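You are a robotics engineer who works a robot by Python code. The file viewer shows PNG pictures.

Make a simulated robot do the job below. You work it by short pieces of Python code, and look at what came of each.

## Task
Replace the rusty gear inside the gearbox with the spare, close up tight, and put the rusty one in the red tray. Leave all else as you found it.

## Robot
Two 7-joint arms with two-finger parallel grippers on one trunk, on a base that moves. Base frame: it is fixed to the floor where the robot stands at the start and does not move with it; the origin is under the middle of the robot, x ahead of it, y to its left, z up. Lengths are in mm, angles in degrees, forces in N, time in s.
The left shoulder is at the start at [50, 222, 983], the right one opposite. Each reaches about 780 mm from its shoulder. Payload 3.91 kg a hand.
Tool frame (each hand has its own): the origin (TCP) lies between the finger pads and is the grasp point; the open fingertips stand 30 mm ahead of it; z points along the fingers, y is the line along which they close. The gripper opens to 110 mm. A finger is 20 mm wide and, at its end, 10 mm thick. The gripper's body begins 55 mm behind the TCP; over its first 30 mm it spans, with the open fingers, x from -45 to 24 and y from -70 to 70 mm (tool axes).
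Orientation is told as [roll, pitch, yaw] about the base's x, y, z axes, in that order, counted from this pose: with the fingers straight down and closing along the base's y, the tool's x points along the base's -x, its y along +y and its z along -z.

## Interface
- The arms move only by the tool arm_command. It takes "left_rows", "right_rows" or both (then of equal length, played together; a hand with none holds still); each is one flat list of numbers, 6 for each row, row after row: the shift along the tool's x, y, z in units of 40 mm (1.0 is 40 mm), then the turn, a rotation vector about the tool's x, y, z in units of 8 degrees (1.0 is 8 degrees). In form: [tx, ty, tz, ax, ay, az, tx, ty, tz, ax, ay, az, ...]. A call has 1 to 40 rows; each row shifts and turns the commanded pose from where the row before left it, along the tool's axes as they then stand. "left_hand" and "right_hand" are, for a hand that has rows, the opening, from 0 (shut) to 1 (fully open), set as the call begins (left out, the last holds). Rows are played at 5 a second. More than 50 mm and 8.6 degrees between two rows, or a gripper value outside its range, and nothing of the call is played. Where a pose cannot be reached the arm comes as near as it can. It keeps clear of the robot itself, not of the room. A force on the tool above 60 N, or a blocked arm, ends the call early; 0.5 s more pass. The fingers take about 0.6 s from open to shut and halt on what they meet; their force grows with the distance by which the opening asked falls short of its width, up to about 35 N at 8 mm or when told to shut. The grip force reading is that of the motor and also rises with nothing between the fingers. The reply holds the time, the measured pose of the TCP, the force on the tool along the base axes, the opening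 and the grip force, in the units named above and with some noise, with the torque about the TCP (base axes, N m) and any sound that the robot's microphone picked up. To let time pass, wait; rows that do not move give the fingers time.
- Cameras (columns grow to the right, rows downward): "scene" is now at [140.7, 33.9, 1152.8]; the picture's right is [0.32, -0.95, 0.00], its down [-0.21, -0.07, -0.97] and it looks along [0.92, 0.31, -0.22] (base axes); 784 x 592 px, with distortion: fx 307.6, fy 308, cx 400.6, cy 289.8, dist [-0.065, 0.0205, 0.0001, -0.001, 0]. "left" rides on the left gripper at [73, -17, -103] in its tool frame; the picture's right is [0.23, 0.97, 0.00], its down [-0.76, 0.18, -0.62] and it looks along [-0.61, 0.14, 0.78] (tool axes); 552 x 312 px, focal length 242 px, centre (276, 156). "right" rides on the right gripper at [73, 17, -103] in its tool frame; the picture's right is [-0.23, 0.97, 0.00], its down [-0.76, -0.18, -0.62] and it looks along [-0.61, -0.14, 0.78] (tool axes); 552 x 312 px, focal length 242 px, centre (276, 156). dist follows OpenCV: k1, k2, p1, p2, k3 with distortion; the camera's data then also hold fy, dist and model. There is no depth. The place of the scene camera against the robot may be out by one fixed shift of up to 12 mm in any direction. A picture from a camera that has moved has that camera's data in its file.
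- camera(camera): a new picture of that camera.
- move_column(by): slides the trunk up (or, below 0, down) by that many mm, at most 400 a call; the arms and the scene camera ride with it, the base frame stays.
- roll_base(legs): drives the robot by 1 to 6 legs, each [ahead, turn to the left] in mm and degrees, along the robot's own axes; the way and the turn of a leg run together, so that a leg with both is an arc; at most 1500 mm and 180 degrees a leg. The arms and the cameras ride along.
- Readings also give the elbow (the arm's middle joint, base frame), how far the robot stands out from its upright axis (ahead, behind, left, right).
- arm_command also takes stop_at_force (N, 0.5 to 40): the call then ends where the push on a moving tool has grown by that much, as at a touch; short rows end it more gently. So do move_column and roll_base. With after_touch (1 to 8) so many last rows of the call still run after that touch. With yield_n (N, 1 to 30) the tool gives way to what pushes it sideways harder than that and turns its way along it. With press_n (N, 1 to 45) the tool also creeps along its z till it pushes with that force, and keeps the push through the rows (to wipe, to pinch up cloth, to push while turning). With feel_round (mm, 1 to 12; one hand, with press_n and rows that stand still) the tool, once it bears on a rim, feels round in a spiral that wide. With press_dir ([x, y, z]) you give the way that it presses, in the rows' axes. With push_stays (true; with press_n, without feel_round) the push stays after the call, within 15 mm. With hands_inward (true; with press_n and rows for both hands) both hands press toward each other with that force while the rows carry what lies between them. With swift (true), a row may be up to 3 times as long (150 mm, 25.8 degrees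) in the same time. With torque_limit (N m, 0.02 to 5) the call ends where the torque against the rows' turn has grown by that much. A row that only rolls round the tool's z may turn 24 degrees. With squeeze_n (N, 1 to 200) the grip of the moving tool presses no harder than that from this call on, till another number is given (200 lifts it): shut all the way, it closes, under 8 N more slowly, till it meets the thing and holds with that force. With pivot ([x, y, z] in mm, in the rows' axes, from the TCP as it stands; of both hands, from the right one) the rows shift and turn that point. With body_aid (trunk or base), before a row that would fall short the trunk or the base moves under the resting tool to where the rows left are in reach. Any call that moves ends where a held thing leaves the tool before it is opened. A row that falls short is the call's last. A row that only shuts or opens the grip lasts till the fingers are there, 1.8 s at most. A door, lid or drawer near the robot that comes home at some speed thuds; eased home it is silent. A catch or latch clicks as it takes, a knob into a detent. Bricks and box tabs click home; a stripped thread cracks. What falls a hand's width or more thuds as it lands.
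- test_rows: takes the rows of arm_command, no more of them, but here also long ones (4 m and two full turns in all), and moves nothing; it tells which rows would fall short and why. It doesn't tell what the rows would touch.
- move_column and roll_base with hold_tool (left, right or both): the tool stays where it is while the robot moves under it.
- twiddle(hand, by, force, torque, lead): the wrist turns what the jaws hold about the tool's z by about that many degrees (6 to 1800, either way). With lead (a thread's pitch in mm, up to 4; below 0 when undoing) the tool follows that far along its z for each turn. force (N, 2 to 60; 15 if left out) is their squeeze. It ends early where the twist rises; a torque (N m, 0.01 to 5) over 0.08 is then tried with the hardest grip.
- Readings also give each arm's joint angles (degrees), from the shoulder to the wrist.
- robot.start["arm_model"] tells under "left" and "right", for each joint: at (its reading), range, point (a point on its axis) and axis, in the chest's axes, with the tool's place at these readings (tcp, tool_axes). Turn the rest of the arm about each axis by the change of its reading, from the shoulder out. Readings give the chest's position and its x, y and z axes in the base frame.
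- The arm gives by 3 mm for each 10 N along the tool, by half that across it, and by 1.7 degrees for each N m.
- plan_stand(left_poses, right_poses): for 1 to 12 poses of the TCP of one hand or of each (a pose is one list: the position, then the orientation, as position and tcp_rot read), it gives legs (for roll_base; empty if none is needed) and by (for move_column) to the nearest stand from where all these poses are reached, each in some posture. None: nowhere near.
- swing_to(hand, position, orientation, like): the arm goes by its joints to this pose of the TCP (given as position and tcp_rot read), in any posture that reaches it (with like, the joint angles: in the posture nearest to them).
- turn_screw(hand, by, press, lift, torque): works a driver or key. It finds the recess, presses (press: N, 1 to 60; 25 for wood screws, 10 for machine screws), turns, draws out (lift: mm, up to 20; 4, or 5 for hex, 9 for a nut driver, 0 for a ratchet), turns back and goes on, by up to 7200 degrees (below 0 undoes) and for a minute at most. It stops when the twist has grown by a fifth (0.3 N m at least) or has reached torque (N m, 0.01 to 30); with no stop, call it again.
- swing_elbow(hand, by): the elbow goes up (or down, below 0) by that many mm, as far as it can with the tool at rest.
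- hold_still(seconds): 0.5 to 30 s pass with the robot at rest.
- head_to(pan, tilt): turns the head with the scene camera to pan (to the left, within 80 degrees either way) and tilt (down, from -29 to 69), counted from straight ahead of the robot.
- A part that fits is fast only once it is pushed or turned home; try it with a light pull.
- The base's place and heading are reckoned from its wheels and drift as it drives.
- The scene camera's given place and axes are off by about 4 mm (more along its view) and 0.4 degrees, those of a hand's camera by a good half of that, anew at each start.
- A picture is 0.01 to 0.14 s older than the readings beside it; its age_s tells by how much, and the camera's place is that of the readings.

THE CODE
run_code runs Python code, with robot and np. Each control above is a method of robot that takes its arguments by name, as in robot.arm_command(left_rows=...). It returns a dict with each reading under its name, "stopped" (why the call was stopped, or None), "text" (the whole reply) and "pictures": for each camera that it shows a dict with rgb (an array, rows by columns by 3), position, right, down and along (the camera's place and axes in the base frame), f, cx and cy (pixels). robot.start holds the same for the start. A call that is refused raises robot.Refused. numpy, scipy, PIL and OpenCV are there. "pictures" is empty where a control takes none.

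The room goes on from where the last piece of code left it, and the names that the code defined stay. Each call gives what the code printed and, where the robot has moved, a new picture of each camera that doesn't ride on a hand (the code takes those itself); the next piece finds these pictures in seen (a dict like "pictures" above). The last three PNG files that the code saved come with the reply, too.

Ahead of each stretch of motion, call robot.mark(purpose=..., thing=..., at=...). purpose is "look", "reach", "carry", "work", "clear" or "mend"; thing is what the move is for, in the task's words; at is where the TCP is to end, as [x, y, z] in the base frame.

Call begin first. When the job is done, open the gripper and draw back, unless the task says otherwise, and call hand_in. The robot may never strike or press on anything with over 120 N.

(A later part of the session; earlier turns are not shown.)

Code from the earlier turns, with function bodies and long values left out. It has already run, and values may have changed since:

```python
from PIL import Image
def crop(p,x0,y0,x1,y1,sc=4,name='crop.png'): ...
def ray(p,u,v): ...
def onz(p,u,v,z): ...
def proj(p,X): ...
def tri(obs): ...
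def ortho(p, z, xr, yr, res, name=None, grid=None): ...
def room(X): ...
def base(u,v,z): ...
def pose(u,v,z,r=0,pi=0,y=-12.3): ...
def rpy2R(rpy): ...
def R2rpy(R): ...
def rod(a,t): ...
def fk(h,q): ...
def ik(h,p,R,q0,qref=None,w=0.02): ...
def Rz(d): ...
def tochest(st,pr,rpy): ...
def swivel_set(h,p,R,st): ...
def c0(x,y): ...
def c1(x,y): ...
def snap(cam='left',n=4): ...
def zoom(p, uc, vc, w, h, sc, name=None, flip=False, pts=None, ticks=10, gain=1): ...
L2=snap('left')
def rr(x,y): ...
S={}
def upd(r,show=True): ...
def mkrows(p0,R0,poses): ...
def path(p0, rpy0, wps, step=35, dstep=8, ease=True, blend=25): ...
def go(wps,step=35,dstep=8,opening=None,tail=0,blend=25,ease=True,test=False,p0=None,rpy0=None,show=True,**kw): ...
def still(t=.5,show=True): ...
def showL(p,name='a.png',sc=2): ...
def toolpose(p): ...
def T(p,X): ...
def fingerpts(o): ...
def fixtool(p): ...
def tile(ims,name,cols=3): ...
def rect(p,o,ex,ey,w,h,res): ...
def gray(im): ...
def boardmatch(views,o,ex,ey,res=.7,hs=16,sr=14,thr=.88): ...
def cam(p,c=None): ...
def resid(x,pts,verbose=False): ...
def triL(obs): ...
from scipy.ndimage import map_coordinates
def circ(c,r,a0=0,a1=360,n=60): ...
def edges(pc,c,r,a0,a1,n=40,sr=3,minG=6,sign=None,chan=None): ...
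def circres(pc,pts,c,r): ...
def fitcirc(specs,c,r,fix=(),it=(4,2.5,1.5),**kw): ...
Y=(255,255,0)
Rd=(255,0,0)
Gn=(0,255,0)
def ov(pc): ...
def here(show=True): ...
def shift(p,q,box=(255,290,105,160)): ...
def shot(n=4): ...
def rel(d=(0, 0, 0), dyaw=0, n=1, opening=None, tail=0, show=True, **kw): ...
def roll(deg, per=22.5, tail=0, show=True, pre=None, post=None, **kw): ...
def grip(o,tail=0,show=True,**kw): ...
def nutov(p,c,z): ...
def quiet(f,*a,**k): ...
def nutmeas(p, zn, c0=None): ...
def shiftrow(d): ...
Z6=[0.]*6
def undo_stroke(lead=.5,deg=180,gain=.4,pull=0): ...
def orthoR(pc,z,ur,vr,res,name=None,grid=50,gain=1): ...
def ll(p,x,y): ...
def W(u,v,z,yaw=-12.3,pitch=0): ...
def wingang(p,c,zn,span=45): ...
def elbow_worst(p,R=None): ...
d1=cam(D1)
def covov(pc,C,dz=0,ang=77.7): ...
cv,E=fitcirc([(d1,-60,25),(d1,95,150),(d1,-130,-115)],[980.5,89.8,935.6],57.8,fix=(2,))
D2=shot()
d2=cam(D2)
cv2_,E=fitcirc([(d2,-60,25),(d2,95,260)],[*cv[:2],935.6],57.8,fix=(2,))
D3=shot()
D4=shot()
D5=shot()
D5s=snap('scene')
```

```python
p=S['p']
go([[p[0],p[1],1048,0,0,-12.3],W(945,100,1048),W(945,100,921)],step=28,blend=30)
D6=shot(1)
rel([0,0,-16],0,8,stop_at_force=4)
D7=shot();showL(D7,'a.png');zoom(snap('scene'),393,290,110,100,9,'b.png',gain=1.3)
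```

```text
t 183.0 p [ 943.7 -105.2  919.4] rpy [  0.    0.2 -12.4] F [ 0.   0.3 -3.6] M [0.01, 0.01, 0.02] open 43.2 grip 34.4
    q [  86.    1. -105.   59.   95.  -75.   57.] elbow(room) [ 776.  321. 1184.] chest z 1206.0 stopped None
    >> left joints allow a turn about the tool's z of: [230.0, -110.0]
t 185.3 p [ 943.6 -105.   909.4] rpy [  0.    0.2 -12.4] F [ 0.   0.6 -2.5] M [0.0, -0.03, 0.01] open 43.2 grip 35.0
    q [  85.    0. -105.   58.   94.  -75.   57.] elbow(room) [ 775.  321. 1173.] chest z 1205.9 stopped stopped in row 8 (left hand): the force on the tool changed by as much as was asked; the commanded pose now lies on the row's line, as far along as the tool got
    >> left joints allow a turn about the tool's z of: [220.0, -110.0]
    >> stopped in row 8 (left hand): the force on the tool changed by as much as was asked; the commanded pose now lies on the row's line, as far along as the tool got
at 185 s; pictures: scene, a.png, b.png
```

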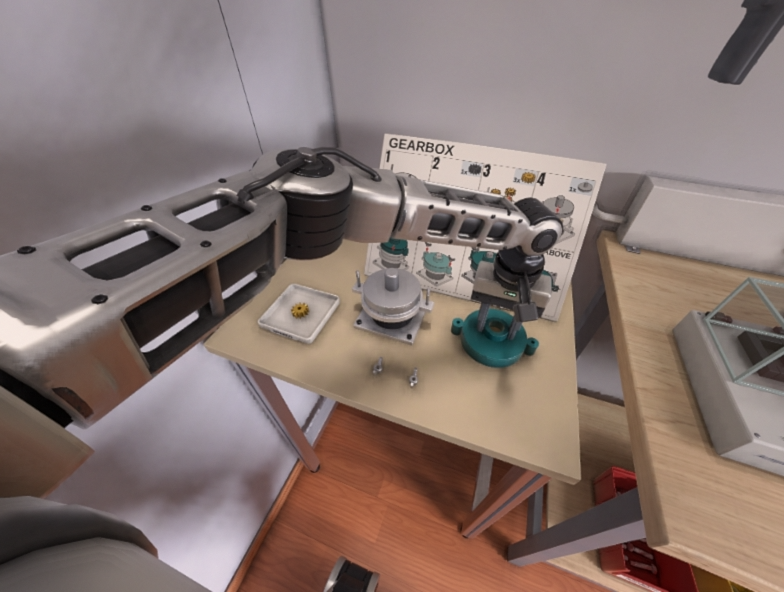

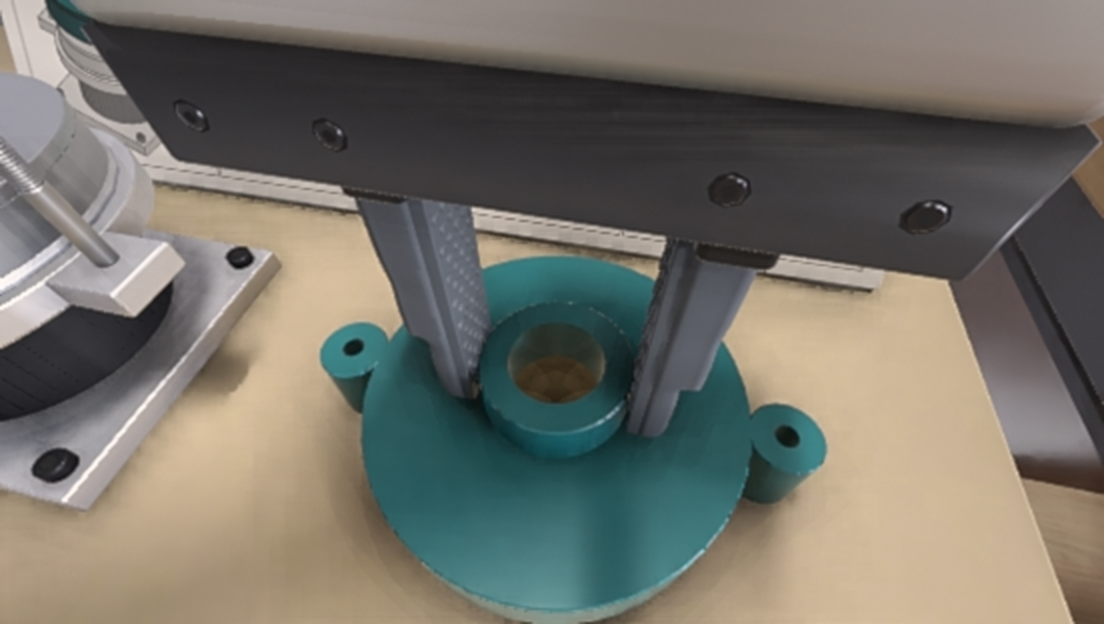

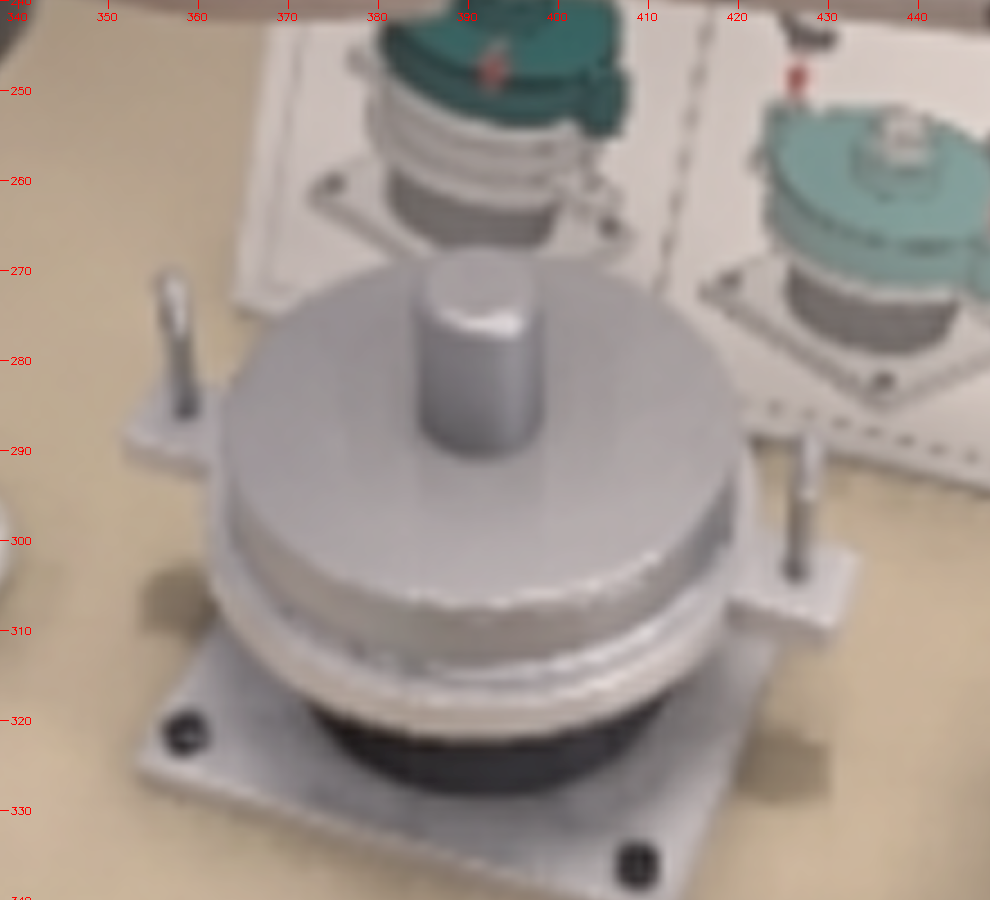

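```python
rel([0,0,-.7],0,1,show=False)
robot.mark(purpose='clear',thing='gearbox cover',at=[944,-105,960])
grip(58,show=False)
CV_park=shot();print(CV_park['tp'],R2rpy(CV_park['tR']))
robot.mark(purpose='reach',thing='output drum of the gearbox',at=[980,89,970])
p=S['p']
go([[p[0],p[1],1015,0,0,-12.3],[980.3,89.3,1015,0,0,-12.3],[980.3,89.3,1000,0,0,-12.3]],step=30,blend=45,tail=1)
E1=shot();e1=cam(E1)
sh,E=fitcirc([(e1,-100,80)],[980.5,89.8,963],13.3,fix=(2,))
zoom(e1,275,95,280,190,4.5,'a.png',flip=True,pts=[(proj(e1,circ(sh[:3],sh[3])),Rd),(proj(e1,circ([*sh[:2],929],52,n=120)),Y)],ticks=20)
```

```text
[ 943.84 -104.54  907.82] [ -0.31  -0.17 -12.3 ]
t 189.0 p [ 982.5   90.6 1001.4] rpy [  0.    0.1 -12.4] F [-0.4 -0.1 -0.1] M [0.01, -0.05, 0.01] open 57.5 grip 0.0
    q [  96.   35. -102.   84.   96.  -82.   47.] elbow(room) [ 733.  494. 1230.] chest z 1206.4 stopped None
    >> left joints allow a turn about the tool's z of: [220.0, -120.0]
circle [981.93  90.28 963.    11.37] n 33 mad 0.07
at 189 s; pictures: scene, a.png
```

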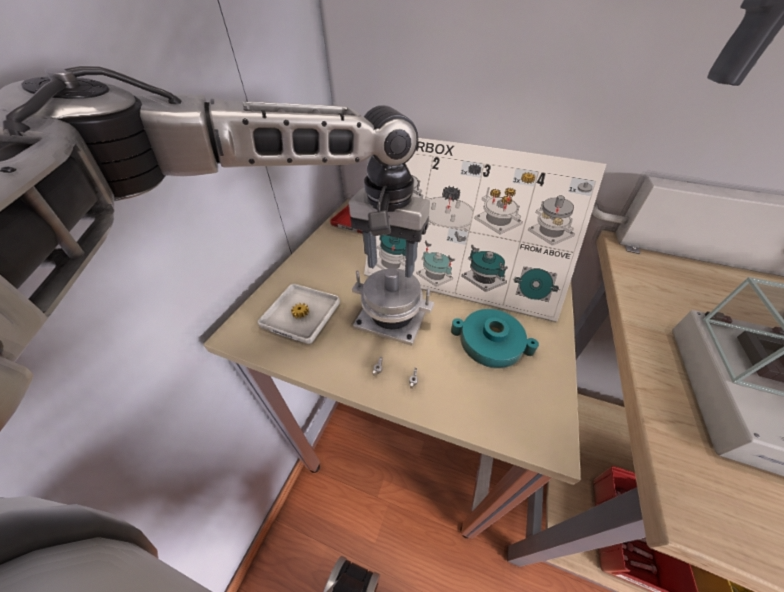

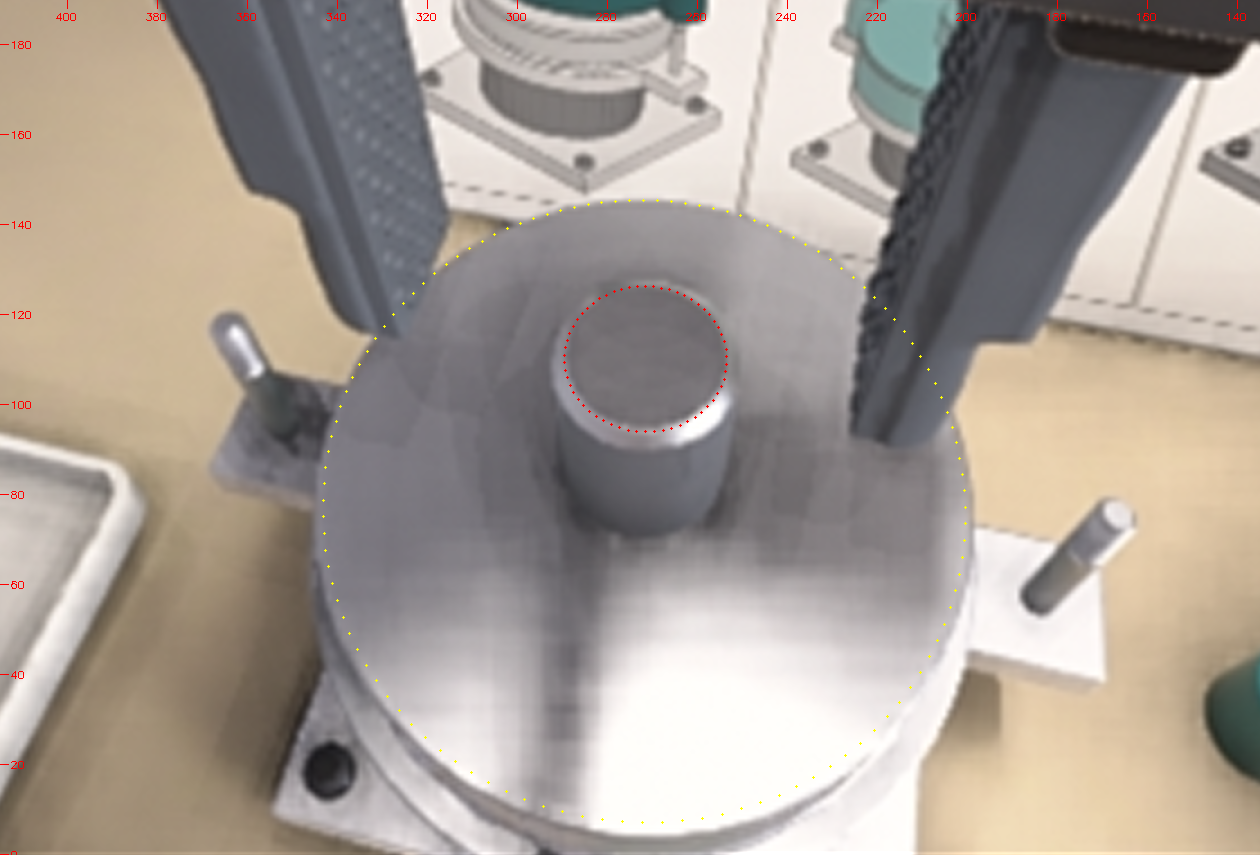

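```python
dr,E=fitcirc([(e1,-55,25),(e1,-120,-85)],[981.5,90.3,929.5],53,fix=(2,))
go([[981.4,90.3,967,0,0,-12.3]],step=12,tail=1,opening=40)
E2=shot();e2=cam(E2)
sh,E=fitcirc([(e2,-180,180)],[981.5,90,963],11.4,fix=(2,))
dr,E=fitcirc([(e2,-40,10),(e2,90,130),(e2,-150,-105)],[981.5,90.3,929.5],53,fix=(2,))
print(E2['tR'].T@(sh[:3]-E2['tp']),E2['tR'].T@(dr[:3]-E2['tp']))
zoom(e2,275,110,300,210,4.2,'a.png',flip=True,pts=[(proj(e2,circ(sh[:3],sh[3])),Rd),(proj(e2,circ(dr[:3],dr[3],n=120)),Y)],ticks=20)
```

```text
circle [981.    89.97 929.5   52.81] n 23 mad 0.14
t 190.2 p [979.   88.3 965.8] rpy [  0.    0.1 -12.4] F [ 0.   0.  -0.5] M [-0.01, 0.03, -0.01] open 39.3 grip 0.0
    q [  92.   35. -103.   84.   93.  -78.   48.] elbow(room) [ 735.  494. 1209.] chest z 1206.4 stopped None
    >> left joints allow a turn about the tool's z of: [220.0, -120.0]
circle [982.71  90.17 963.    11.31] n 68 mad 0.10
circle [980.69  90.15 929.5   53.  ] n 25 mad 0.08
[-3.05  1.48  2.65] [-1.14  1.02 36.15]
at 190 s; pictures: scene, a.png
```

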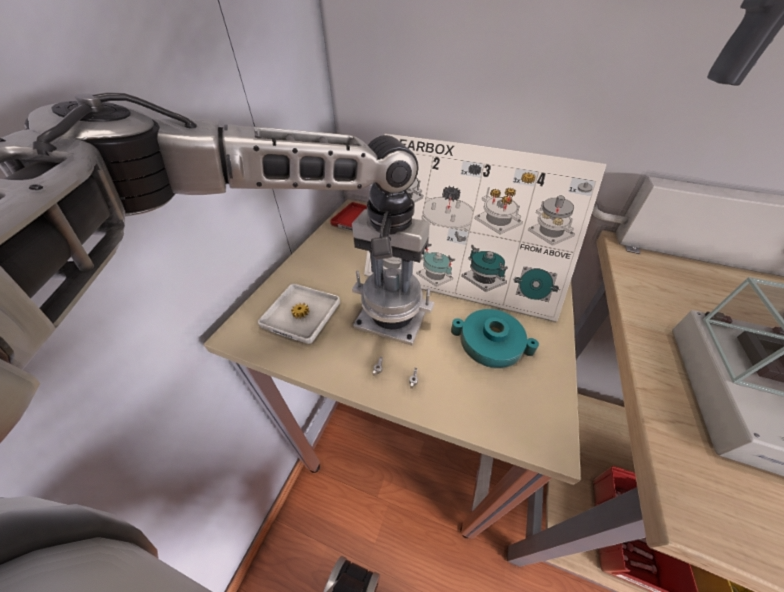

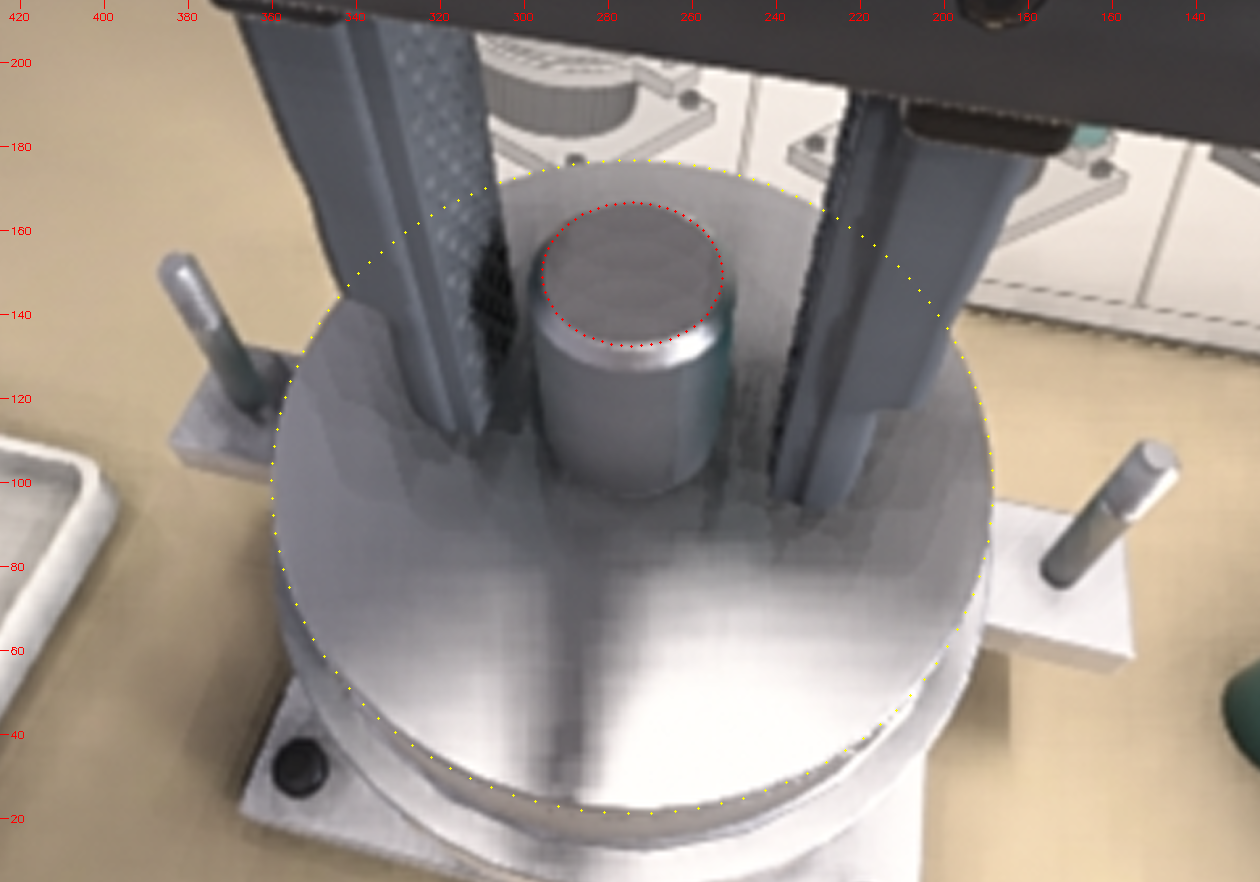

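```python
upd(robot.arm_command(left_rows=[-1.0/40,1.1/40,0,0,0,0]+Z6*3,left_hand=0))
E3=shot()
robot.mark(purpose='carry',thing='output drum of the gearbox',at=list(map(float,base(820,108,905))))
rel([0,0,20],0,7,stop_at_force=15,tail=2)
E4=shot();E4s=snap('scene')
tile([zoom(p,275,110,300,210,2.6,flip=True,ticks=20) for p in(E3,E4)],'a.png',2);zoom(E4s,393,290,110,100,9,'b.png',gain=1.3)
```

```text
t 191.1 p [979.4  89.1 965.9] rpy [  0.1   0.1 -12.3] F [-1.8 -0.3  1.3] M [-0.08, -0.09, -0.02] open 25.8 grip 35.2
    q [  92.   35. -103.   84.   93.  -78.   48.] elbow(room) [ 735.  490. 1214.] chest z 1206.4 stopped None
    >> left joints allow a turn about the tool's z of: [220.0, -120.0]
t 193.1 p [981.8  86.7 986.1] rpy [  0.    0.1 -12.4] F [ 0.1 -0.6 -6.3] M [0.03, -0.02, 0.01] open 25.8 grip 35.7
    q [  94.   35. -102.   84.   94.  -81.   48.] elbow(room) [ 738.  491. 1223.] chest z 1206.4 stopped None
    >> left joints allow a turn about the tool's z of: [220.0, -120.0]
at 193 s; pictures: scene, a.png, b.png
```

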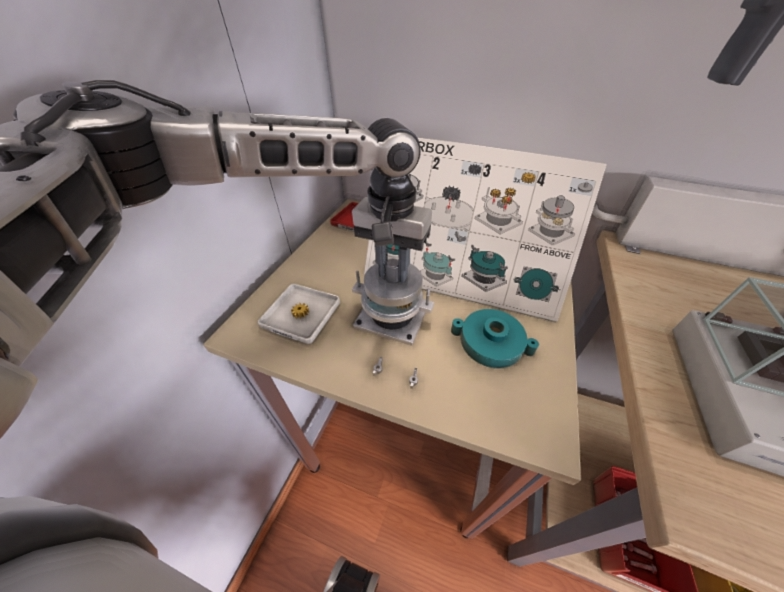

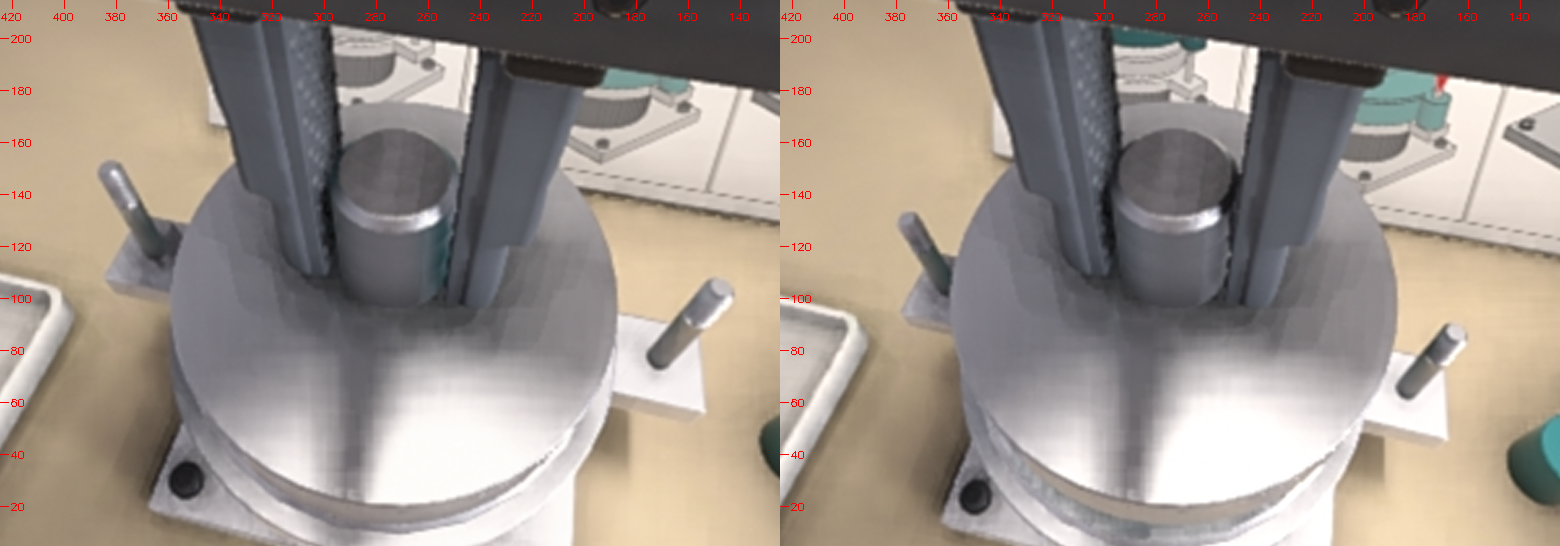

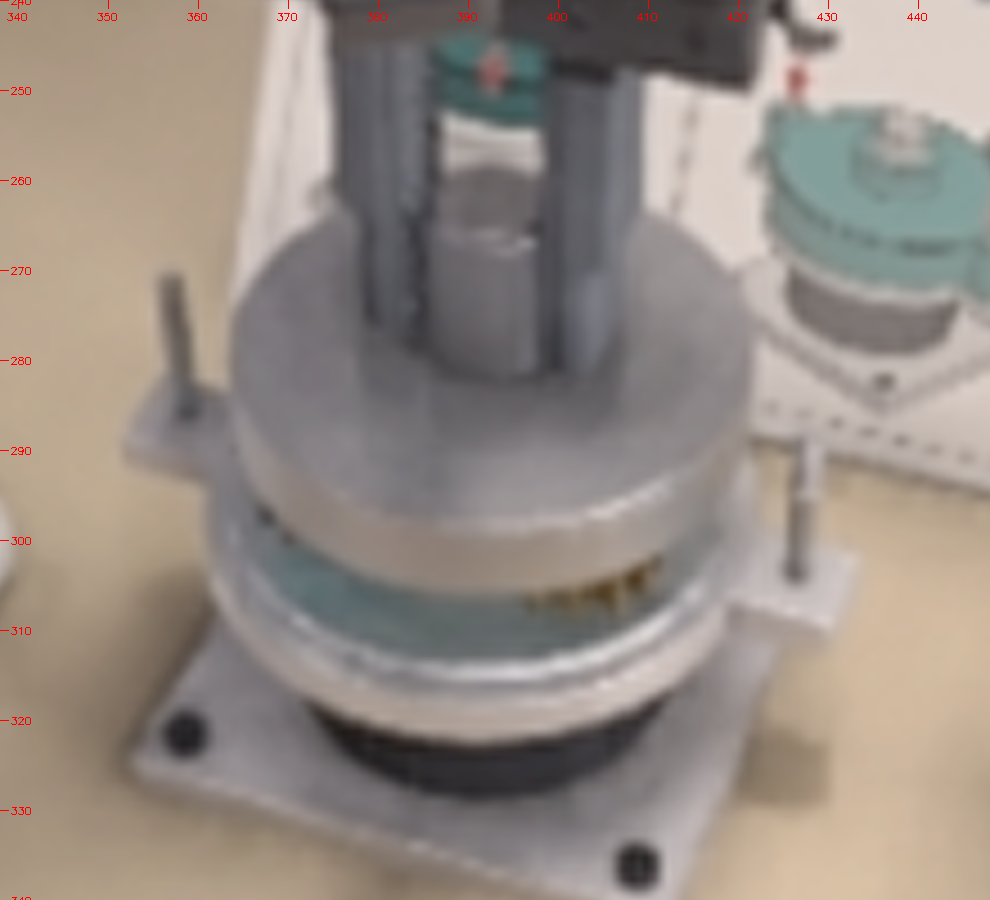

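```python
p=S['p']
go([[p[0],p[1],1022,0,0,-12.3],W(860,170,1022),W(818,108,975),W(818,108,913)],step=25,blend=25)
E5=shot(1)
rel([0,0,-18],0,9,stop_at_force=7)
E6=shot();showL(E6,'a.png');E6s=snap('scene');zoom(E6s,393,295,100,90,10,'b.png',gain=1.3)
```

```text
t 196.5 p [821.4 -67.2 913.9] rpy [  0.    0.1 -12.4] F [-0.4 -0.4 -6.2] M [-0.02, -0.04, -0.02] open 25.8 grip 35.3
    q [  88.   12. -108.   97.   86.  -73.   86.] elbow(room) [ 774.  381. 1191.] chest z 1205.5 stopped None
    >> left joints allow a turn about the tool's z of: [250.0, -90.0]
t 198.7 p [820.3 -66.7 903. ] rpy [  0.    0.1 -12.4] F [ 0.3 -0.2 -6.4] M [0.0, -0.07, 0.01] open 25.8 grip 35.2
    q [  87.   12. -108.   96.   85.  -72.   86.] elbow(room) [ 777.  383. 1186.] chest z 1204.9 stopped stopped in row 8 (left hand): the force on the tool changed by as much as was asked; the commanded pose now lies on the row's line, as far along as the tool got
    >> left joints allow a turn about the tool's z of: [250.0, -90.0]
    >> stopped in row 8 (left hand): the force on the tool changed by as much as was asked; the commanded pose now lies on the row's line, as far along as the tool got
at 199 s; pictures: scene, a.png, b.png
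```

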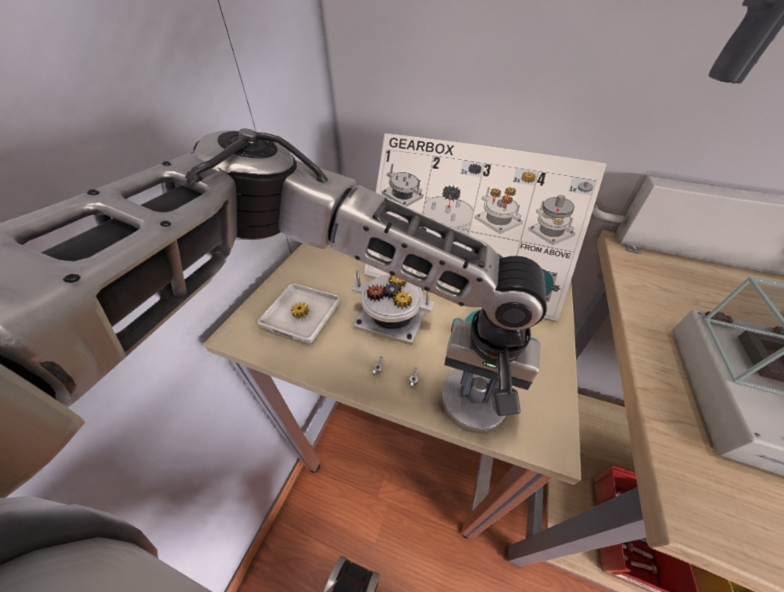

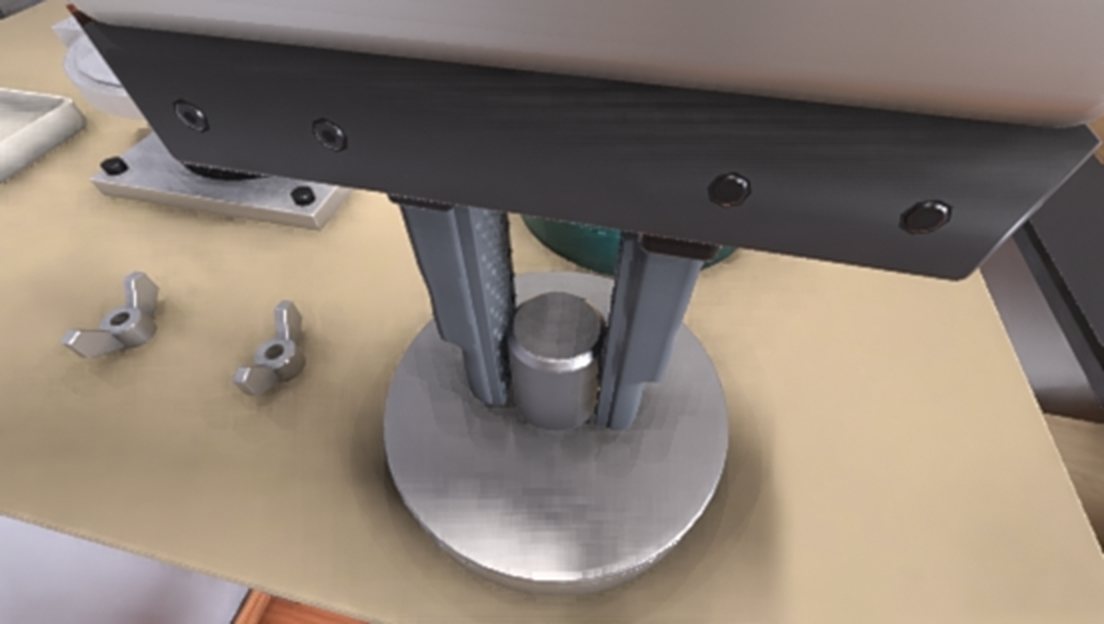

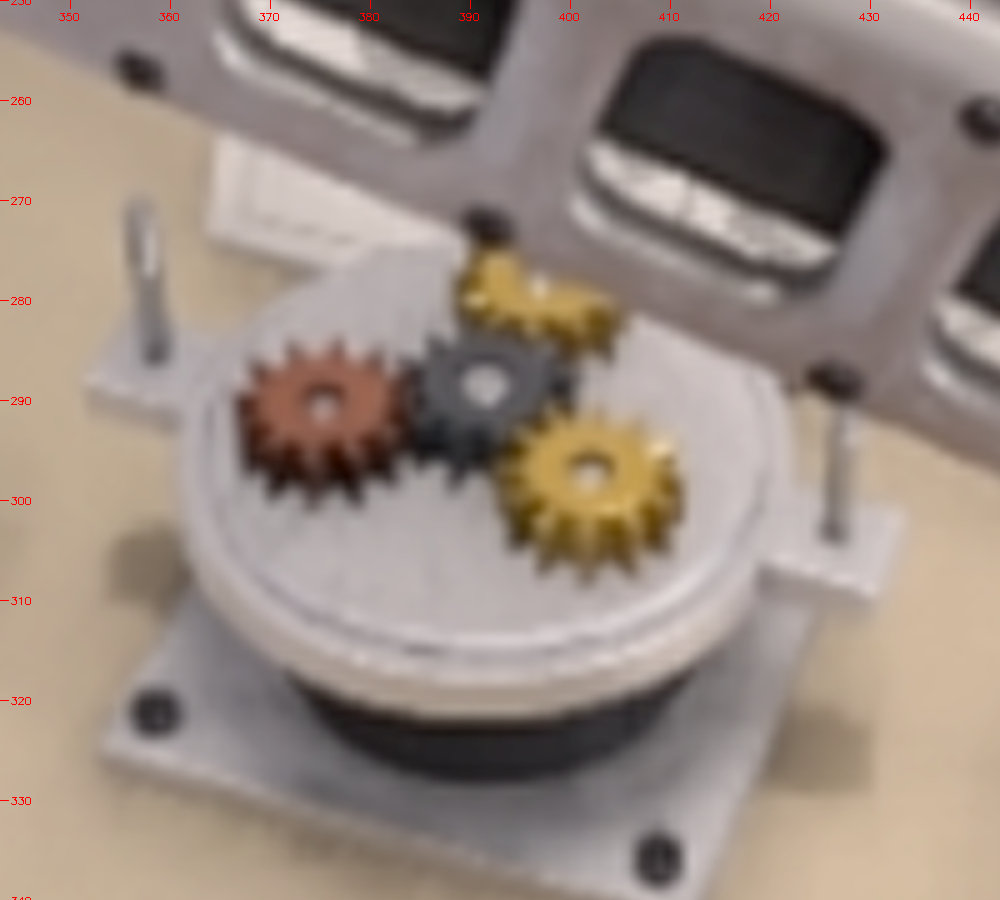

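```python
rel([0,0,-1.8],0,1,tail=1)
robot.mark(purpose='clear',thing='output drum of the gearbox',at=[820,-67,960])
grip(46,show=False)
DR_park=shot();print(DR_park['tp'],R2rpy(DR_park['tR']))
a=onz(E6s,391.6,288.6,930);b=onz(E6s,375.5,290.2,930);print(b-a,np.linalg.norm(b-a),np.degrees(np.arctan2((b-a)[1],(b-a)[0])))
C=np.array([980.5,89.6]);g0=C+(b-a)[:2];th0=np.degrees(np.arctan2((b-a)[1],(b-a)[0]))
robot.mark(purpose='reach',thing='rusty gear',at=[float(g0[0]),float(g0[1]),946])
p=S['p']
go([[p[0],p[1],1000,0,0,-12.3],[g0[0],g0[1],1000,0,0,th0-180],[g0[0],g0[1],975,0,0,th0-180]],step=30,blend=45,tail=1)
G1=shot();g1=cam(G1);showL(G1,'a.png')
Image.fromarray(orthoR(g1,924,(880,1000),(236,376),.13,grid=20)).save('b.png')
```

```text
t 199.2 p [820.3 -66.7 903. ] rpy [  0.1   0.  -12.3] F [-0.3  1.2 -0.6] M [-0.12, 0.21, -0.01] open 25.8 grip 34.6
    q [  87.   12. -108.   96.   85.  -72.   86.] elbow(room) [ 774.  380. 1185.] chest z 1205.1 stopped None
    >> left joints allow a turn about the tool's z of: [250.0, -90.0]
[820.91 -67.02 902.8 ] [ -0.03  -0.03 -12.34]
[-8.24 28.33  0.  ] 29.50579526220188 106.20921576704734
t 203.2 p [972.5 117.7 973.9] rpy [ -0.2   0.4 -73.7] F [ 0.3 -0.3 -0.1] M [0.02, 0.04, -0.05] open 45.6 grip 0.1
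    q [  93.   40. -103.   88.   93.  -80.  -14.] elbow(room) [ 720.  516. 1214.] chest z 1203.9 stopped None
    >> left joints allow a turn about the tool's z of: [150.0, -180.0]
at 203 s; pictures: scene, a.png, b.png
```

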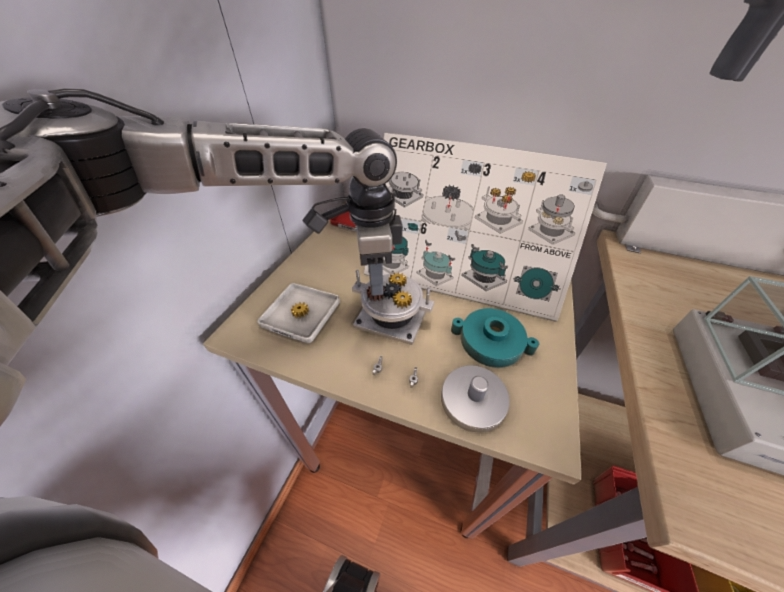

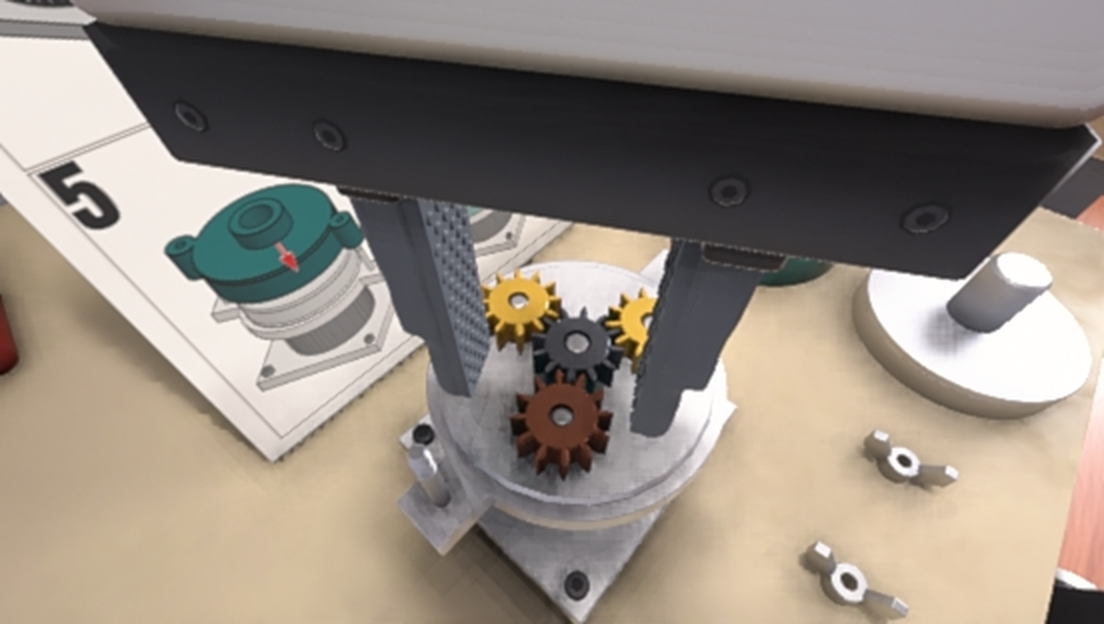

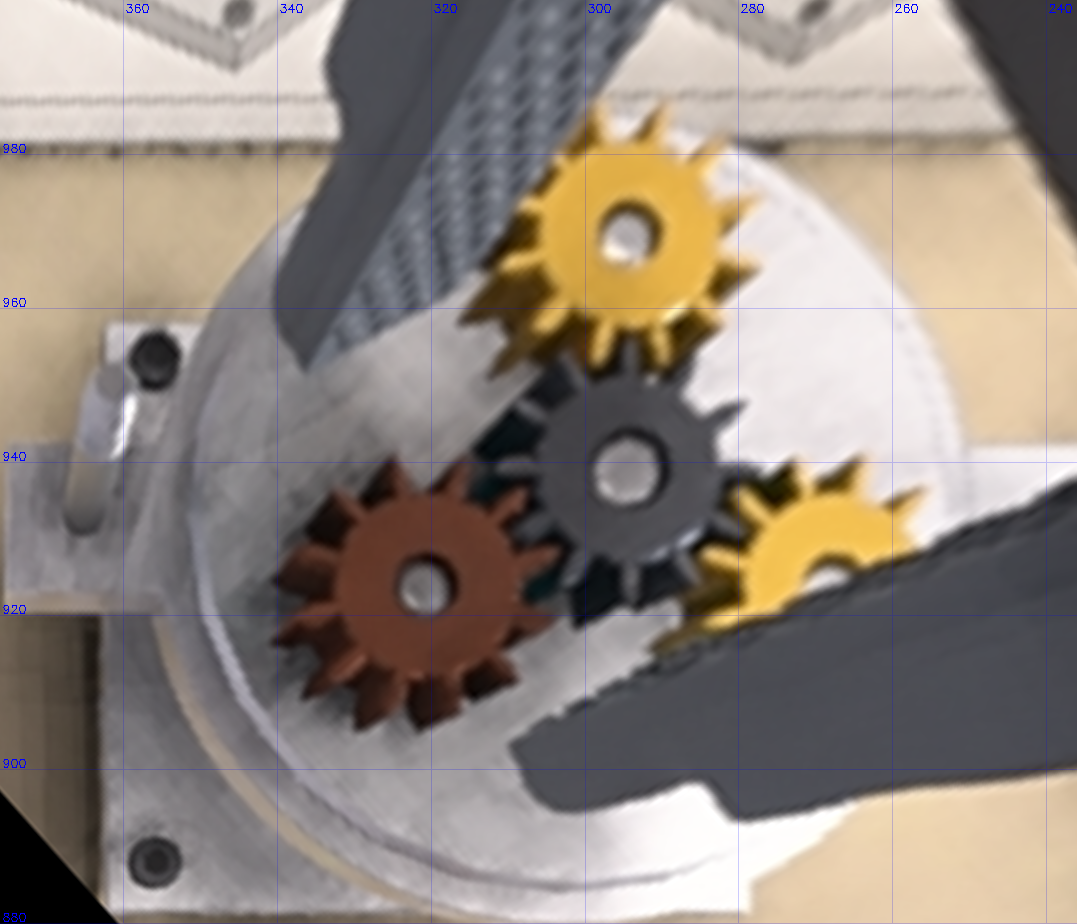

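```python
def gearpts(c,ph,rt=17.3,rr=12,n=12):
    P=[]
    for k in range(n):
        a=np.radians(ph+360/n*k);e=np.array([np.cos(a),np.sin(a),0])
        for r in np.linspace(rr,rt,5): P.append(np.array(c,float)+r*e)
    return np.array(P)
def gearphase(pc,c,rs=(13,13.5,14,14.5,15),arc=None,col=None):
    img=pc['rgb'].astype(float);A=np.arange(0,360,1.5)
    sm=lambda P:np.array([map_coordinates(img[...,k],proj(pc,P)[:,::-1].T,order=1,mode='nearest') for k in range(3)]).T
    ref=np.median(sm(circ(c,8.5,n=40)),0) if col is None else np.array(col);z=0
    w=np.ones(len(A)) if arc is None else np.clip(np.cos(np.pi/2*((A-arc[0]+180)%360-180)/arc[1]),0,None)*(abs((A-arc[0]+180)%360-180)<arc[1])
    for r in rs:
        v=sm(circ(c,r,n=len(A)));s=np.exp(-(np.linalg.norm(v-ref,axis=1)/45)**2);s-=(s*w).sum()/w.sum();z+=(w*s*np.exp(12j*np.radians(A))).sum()
    return np.degrees(np.angle(z))/12%30
ZG=925
GE={}
for n,(u,v) in dict(rusty=(923.5,320.7),sun=(939.2,294.2),far=(969.5,294.2)).items():
    x,E=fitcirc([(g1,-180,180)],base(u,v,ZG),4.1 if n!='sun' else 5,fix=(2,),it=(2,1.2,1));GE[n]=x;print(n,room(x[:3]),'phase',gearphase(g1,x[:3]))
print(np.linalg.norm(GE['rusty'][:2]-GE['sun'][:2]),np.linalg.norm(GE['far'][:2]-GE['sun'][:2]),np.linalg.norm(GE['far'][:2]-GE['rusty'][:2])/3**.5)
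x=GE['rusty']
go([[x[0],x[1],946.5,0,0,-72.6]],step=10,tail=1)
G2=shot();g2=cam(G2);pts=[]
for n in GE:
    x,E=fitcirc([(g2,-180,180)],GE[n][:3],GE[n][3],fix=(2,),it=(3,1.5,1));ph=gearphase(g2,x[:3]);print(n,G2['tR'].T@(x[:3]-G2['tp']),ph)
    pts+=[(proj(g2,gearpts(x[:3],ph)),Gn),(proj(g2,circ(x[:3],x[3],n=20)),Gn)]
zoom(g2,275,140,150,130,7,'a.png',flip=True,pts=pts,gain=1.3)
```

```text
circle [970.41 117.22 925.     2.95] n 72 mad 0.06
rusty [923.16 321.25 925.  ] phase 1.3982513746305534
circle [979.64  88.48 925.     4.04] n 72 mad 0.08
sun [938.3  295.14 925.  ] phase 17.64139272814301
circle [1009.76   81.41  925.      4.16] n 69 mad 0.05
far [969.24 294.65 925.  ] phase 2.8673864204087542
30.180617352027415 30.942505790095822 30.718431191585932
t 204.5 p [970.3 116.9 945.5] rpy [  0.3  -0.2 -72.8] F [-0.5  0.3  0.2] M [0.01, 0.02, 0.02] open 45.6 grip 0.0
    q [  90.   40. -103.   88.   90.  -77.  -13.] elbow(room) [ 717.  515. 1200.] chest z 1203.9 stopped None
    >> left joints allow a turn about the tool's z of: [160.0, -180.0]
circle [970.6  117.62 925.     2.96] n 72 mad 0.06
rusty [ 0.37  0.06 20.72] 0.6650629975901204
circle [979.67  88.83 925.     4.07] n 72 mad 0.06
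sun [-29.81   0.18  20.79] 17.80288266030354
circle [1009.12   82.48  925.      2.97] n 71 mad 0.18
far [-44.62  26.42  20.95] 3.5072365283951084
at 205 s; pictures: scene, a.png
```

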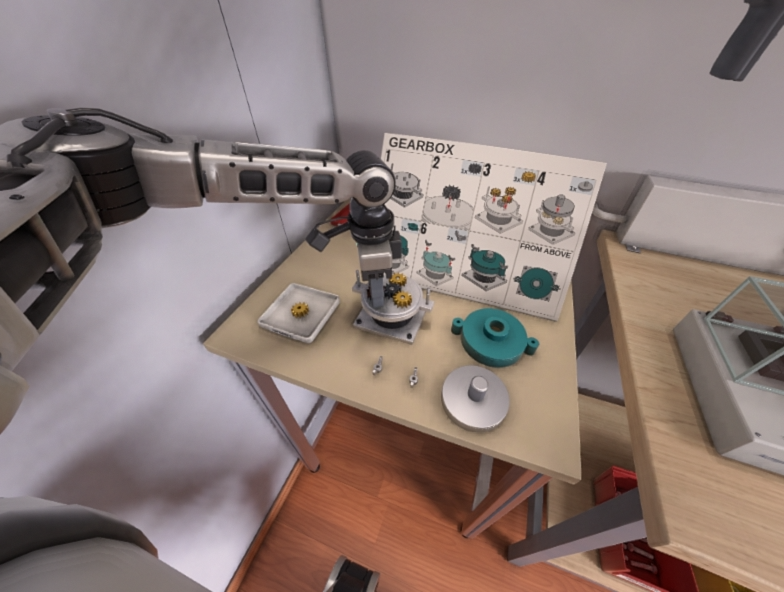

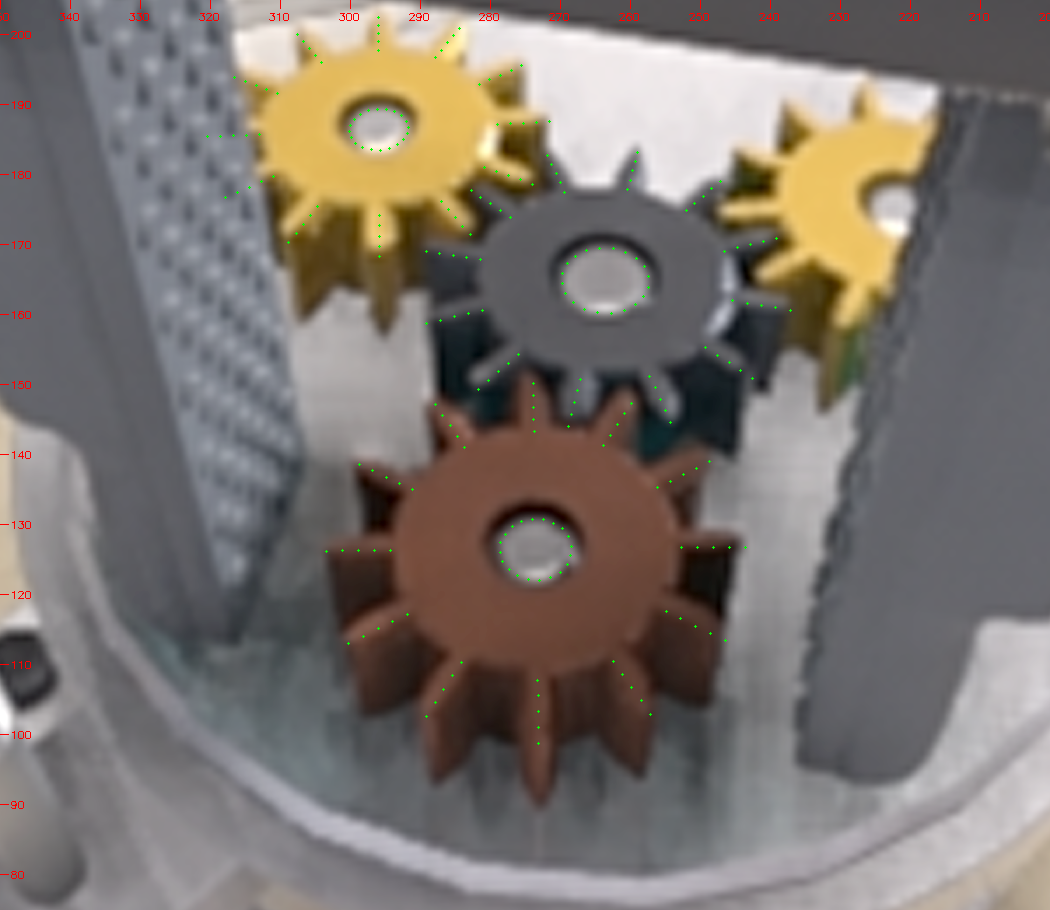

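```python
grip(0)
G3=shot()
robot.mark(purpose='work',thing='rusty gear (draw off its pin)',at=[970.5,117.3,966])
rel([0,0,20],0,7,stop_at_force=15,tail=2)
G4=shot()
tile([zoom(p,275,130,130,140,5.5,flip=True,gain=1.3) for p in(G3,G4)],'a.png',2)
```

```text
t 205.3 p [970.3 117.1 945.4] rpy [  0.3  -0.2 -72.8] F [ 0.4 -0.4  0.5] M [0.0, -0.03, -0.01] open 32.4 grip 34.9
    q [  90.   40. -103.   88.   90.  -77.  -13.] elbow(room) [ 717.  515. 1200.] chest z 1203.9 stopped None
    >> left joints allow a turn about the tool's z of: [160.0, -180.0]
t 207.3 p [969.4 118.5 967.5] rpy [  0.3  -0.2 -72.8] F [ 0.7  0.  -0.4] M [0.02, 0.0, -0.02] open 32.4 grip 34.8
    q [  92.   41. -102.   90.   92.  -79.  -12.] elbow(room) [ 715.  519. 1207.] chest z 1203.9 stopped None
    >> left joints allow a turn about the tool's z of: [160.0, -180.0]
at 207 s; pictures: scene, a.png
```

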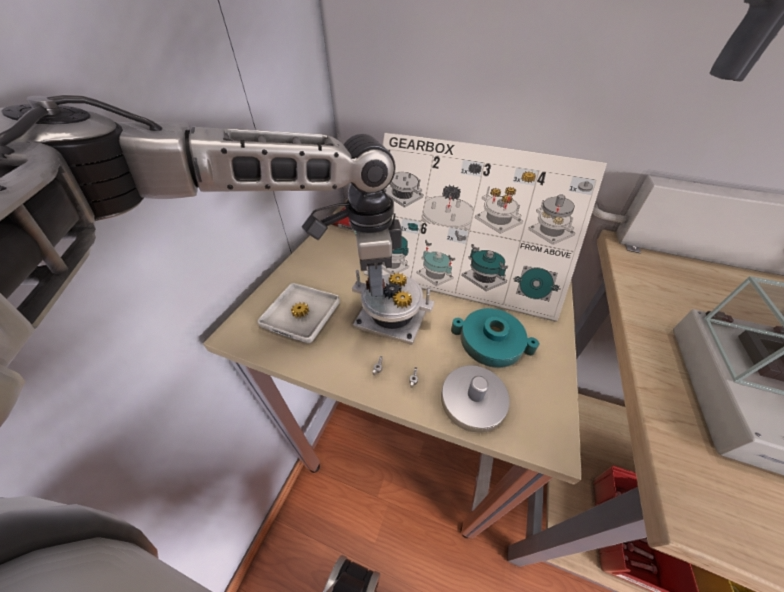

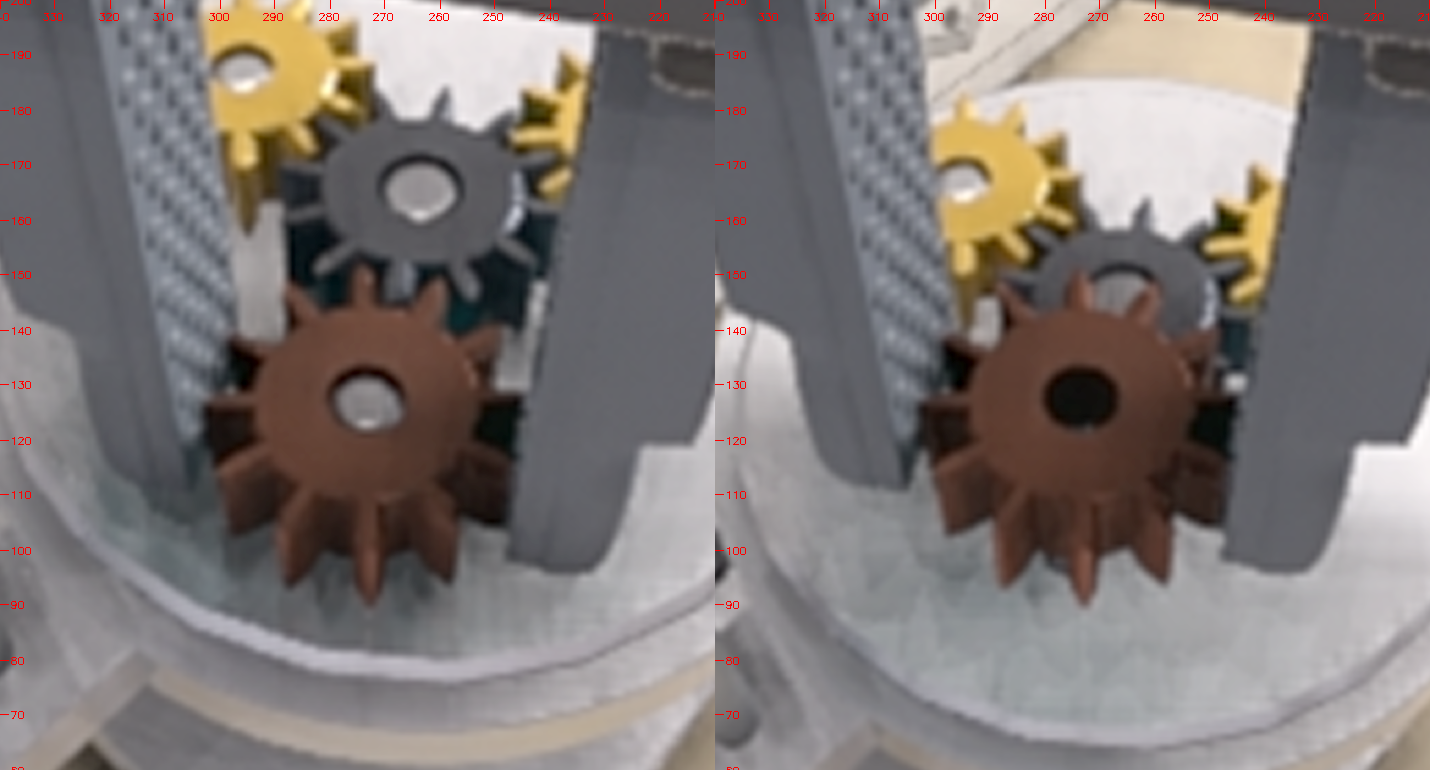

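```python
d5=cam(D5)
X,e=triL([ll(D5,160,547),ll(L2,419,495)]);print(X,room(X),e)
robot.mark(purpose='carry',thing='rusty gear',at=list(map(float,base(990,475,883))))
upd(robot.swing_elbow(hand='left',by=150))
shot(1);print(S['p'])
for w in (W(923,321,990,-72.6),W(990,475,990,-72.6),W(990,475,883,-72.6),W(881,473,930,-72.6)): print(np.round(elbow_worst(w)))
```

```text
[958.38 272.59 869.91] [878.31 470.5  869.91] [array([ 0. , -0.4]), array([0. , 0.2])]
t 208.8 p [969.4 118.5 967.3] rpy [  0.2  -0.2 -72.6] F [ 0.   0.6 -0.9] M [0.01, 0.02, -0.01] open 32.4 grip 35.4
    q [ 118.   26. -145.   90.  122.  -53.  -21.] elbow(room) [ 727.  458. 1318.] chest z 1205.7 stopped None
    >> left hand out of reach, approached as far as the arm can: row 1
[969.55 118.17 967.38]
[520. 444.]
[529. 529.]
[512. 545.]
[595. 432.]
at 209 s; pictures: scene
```

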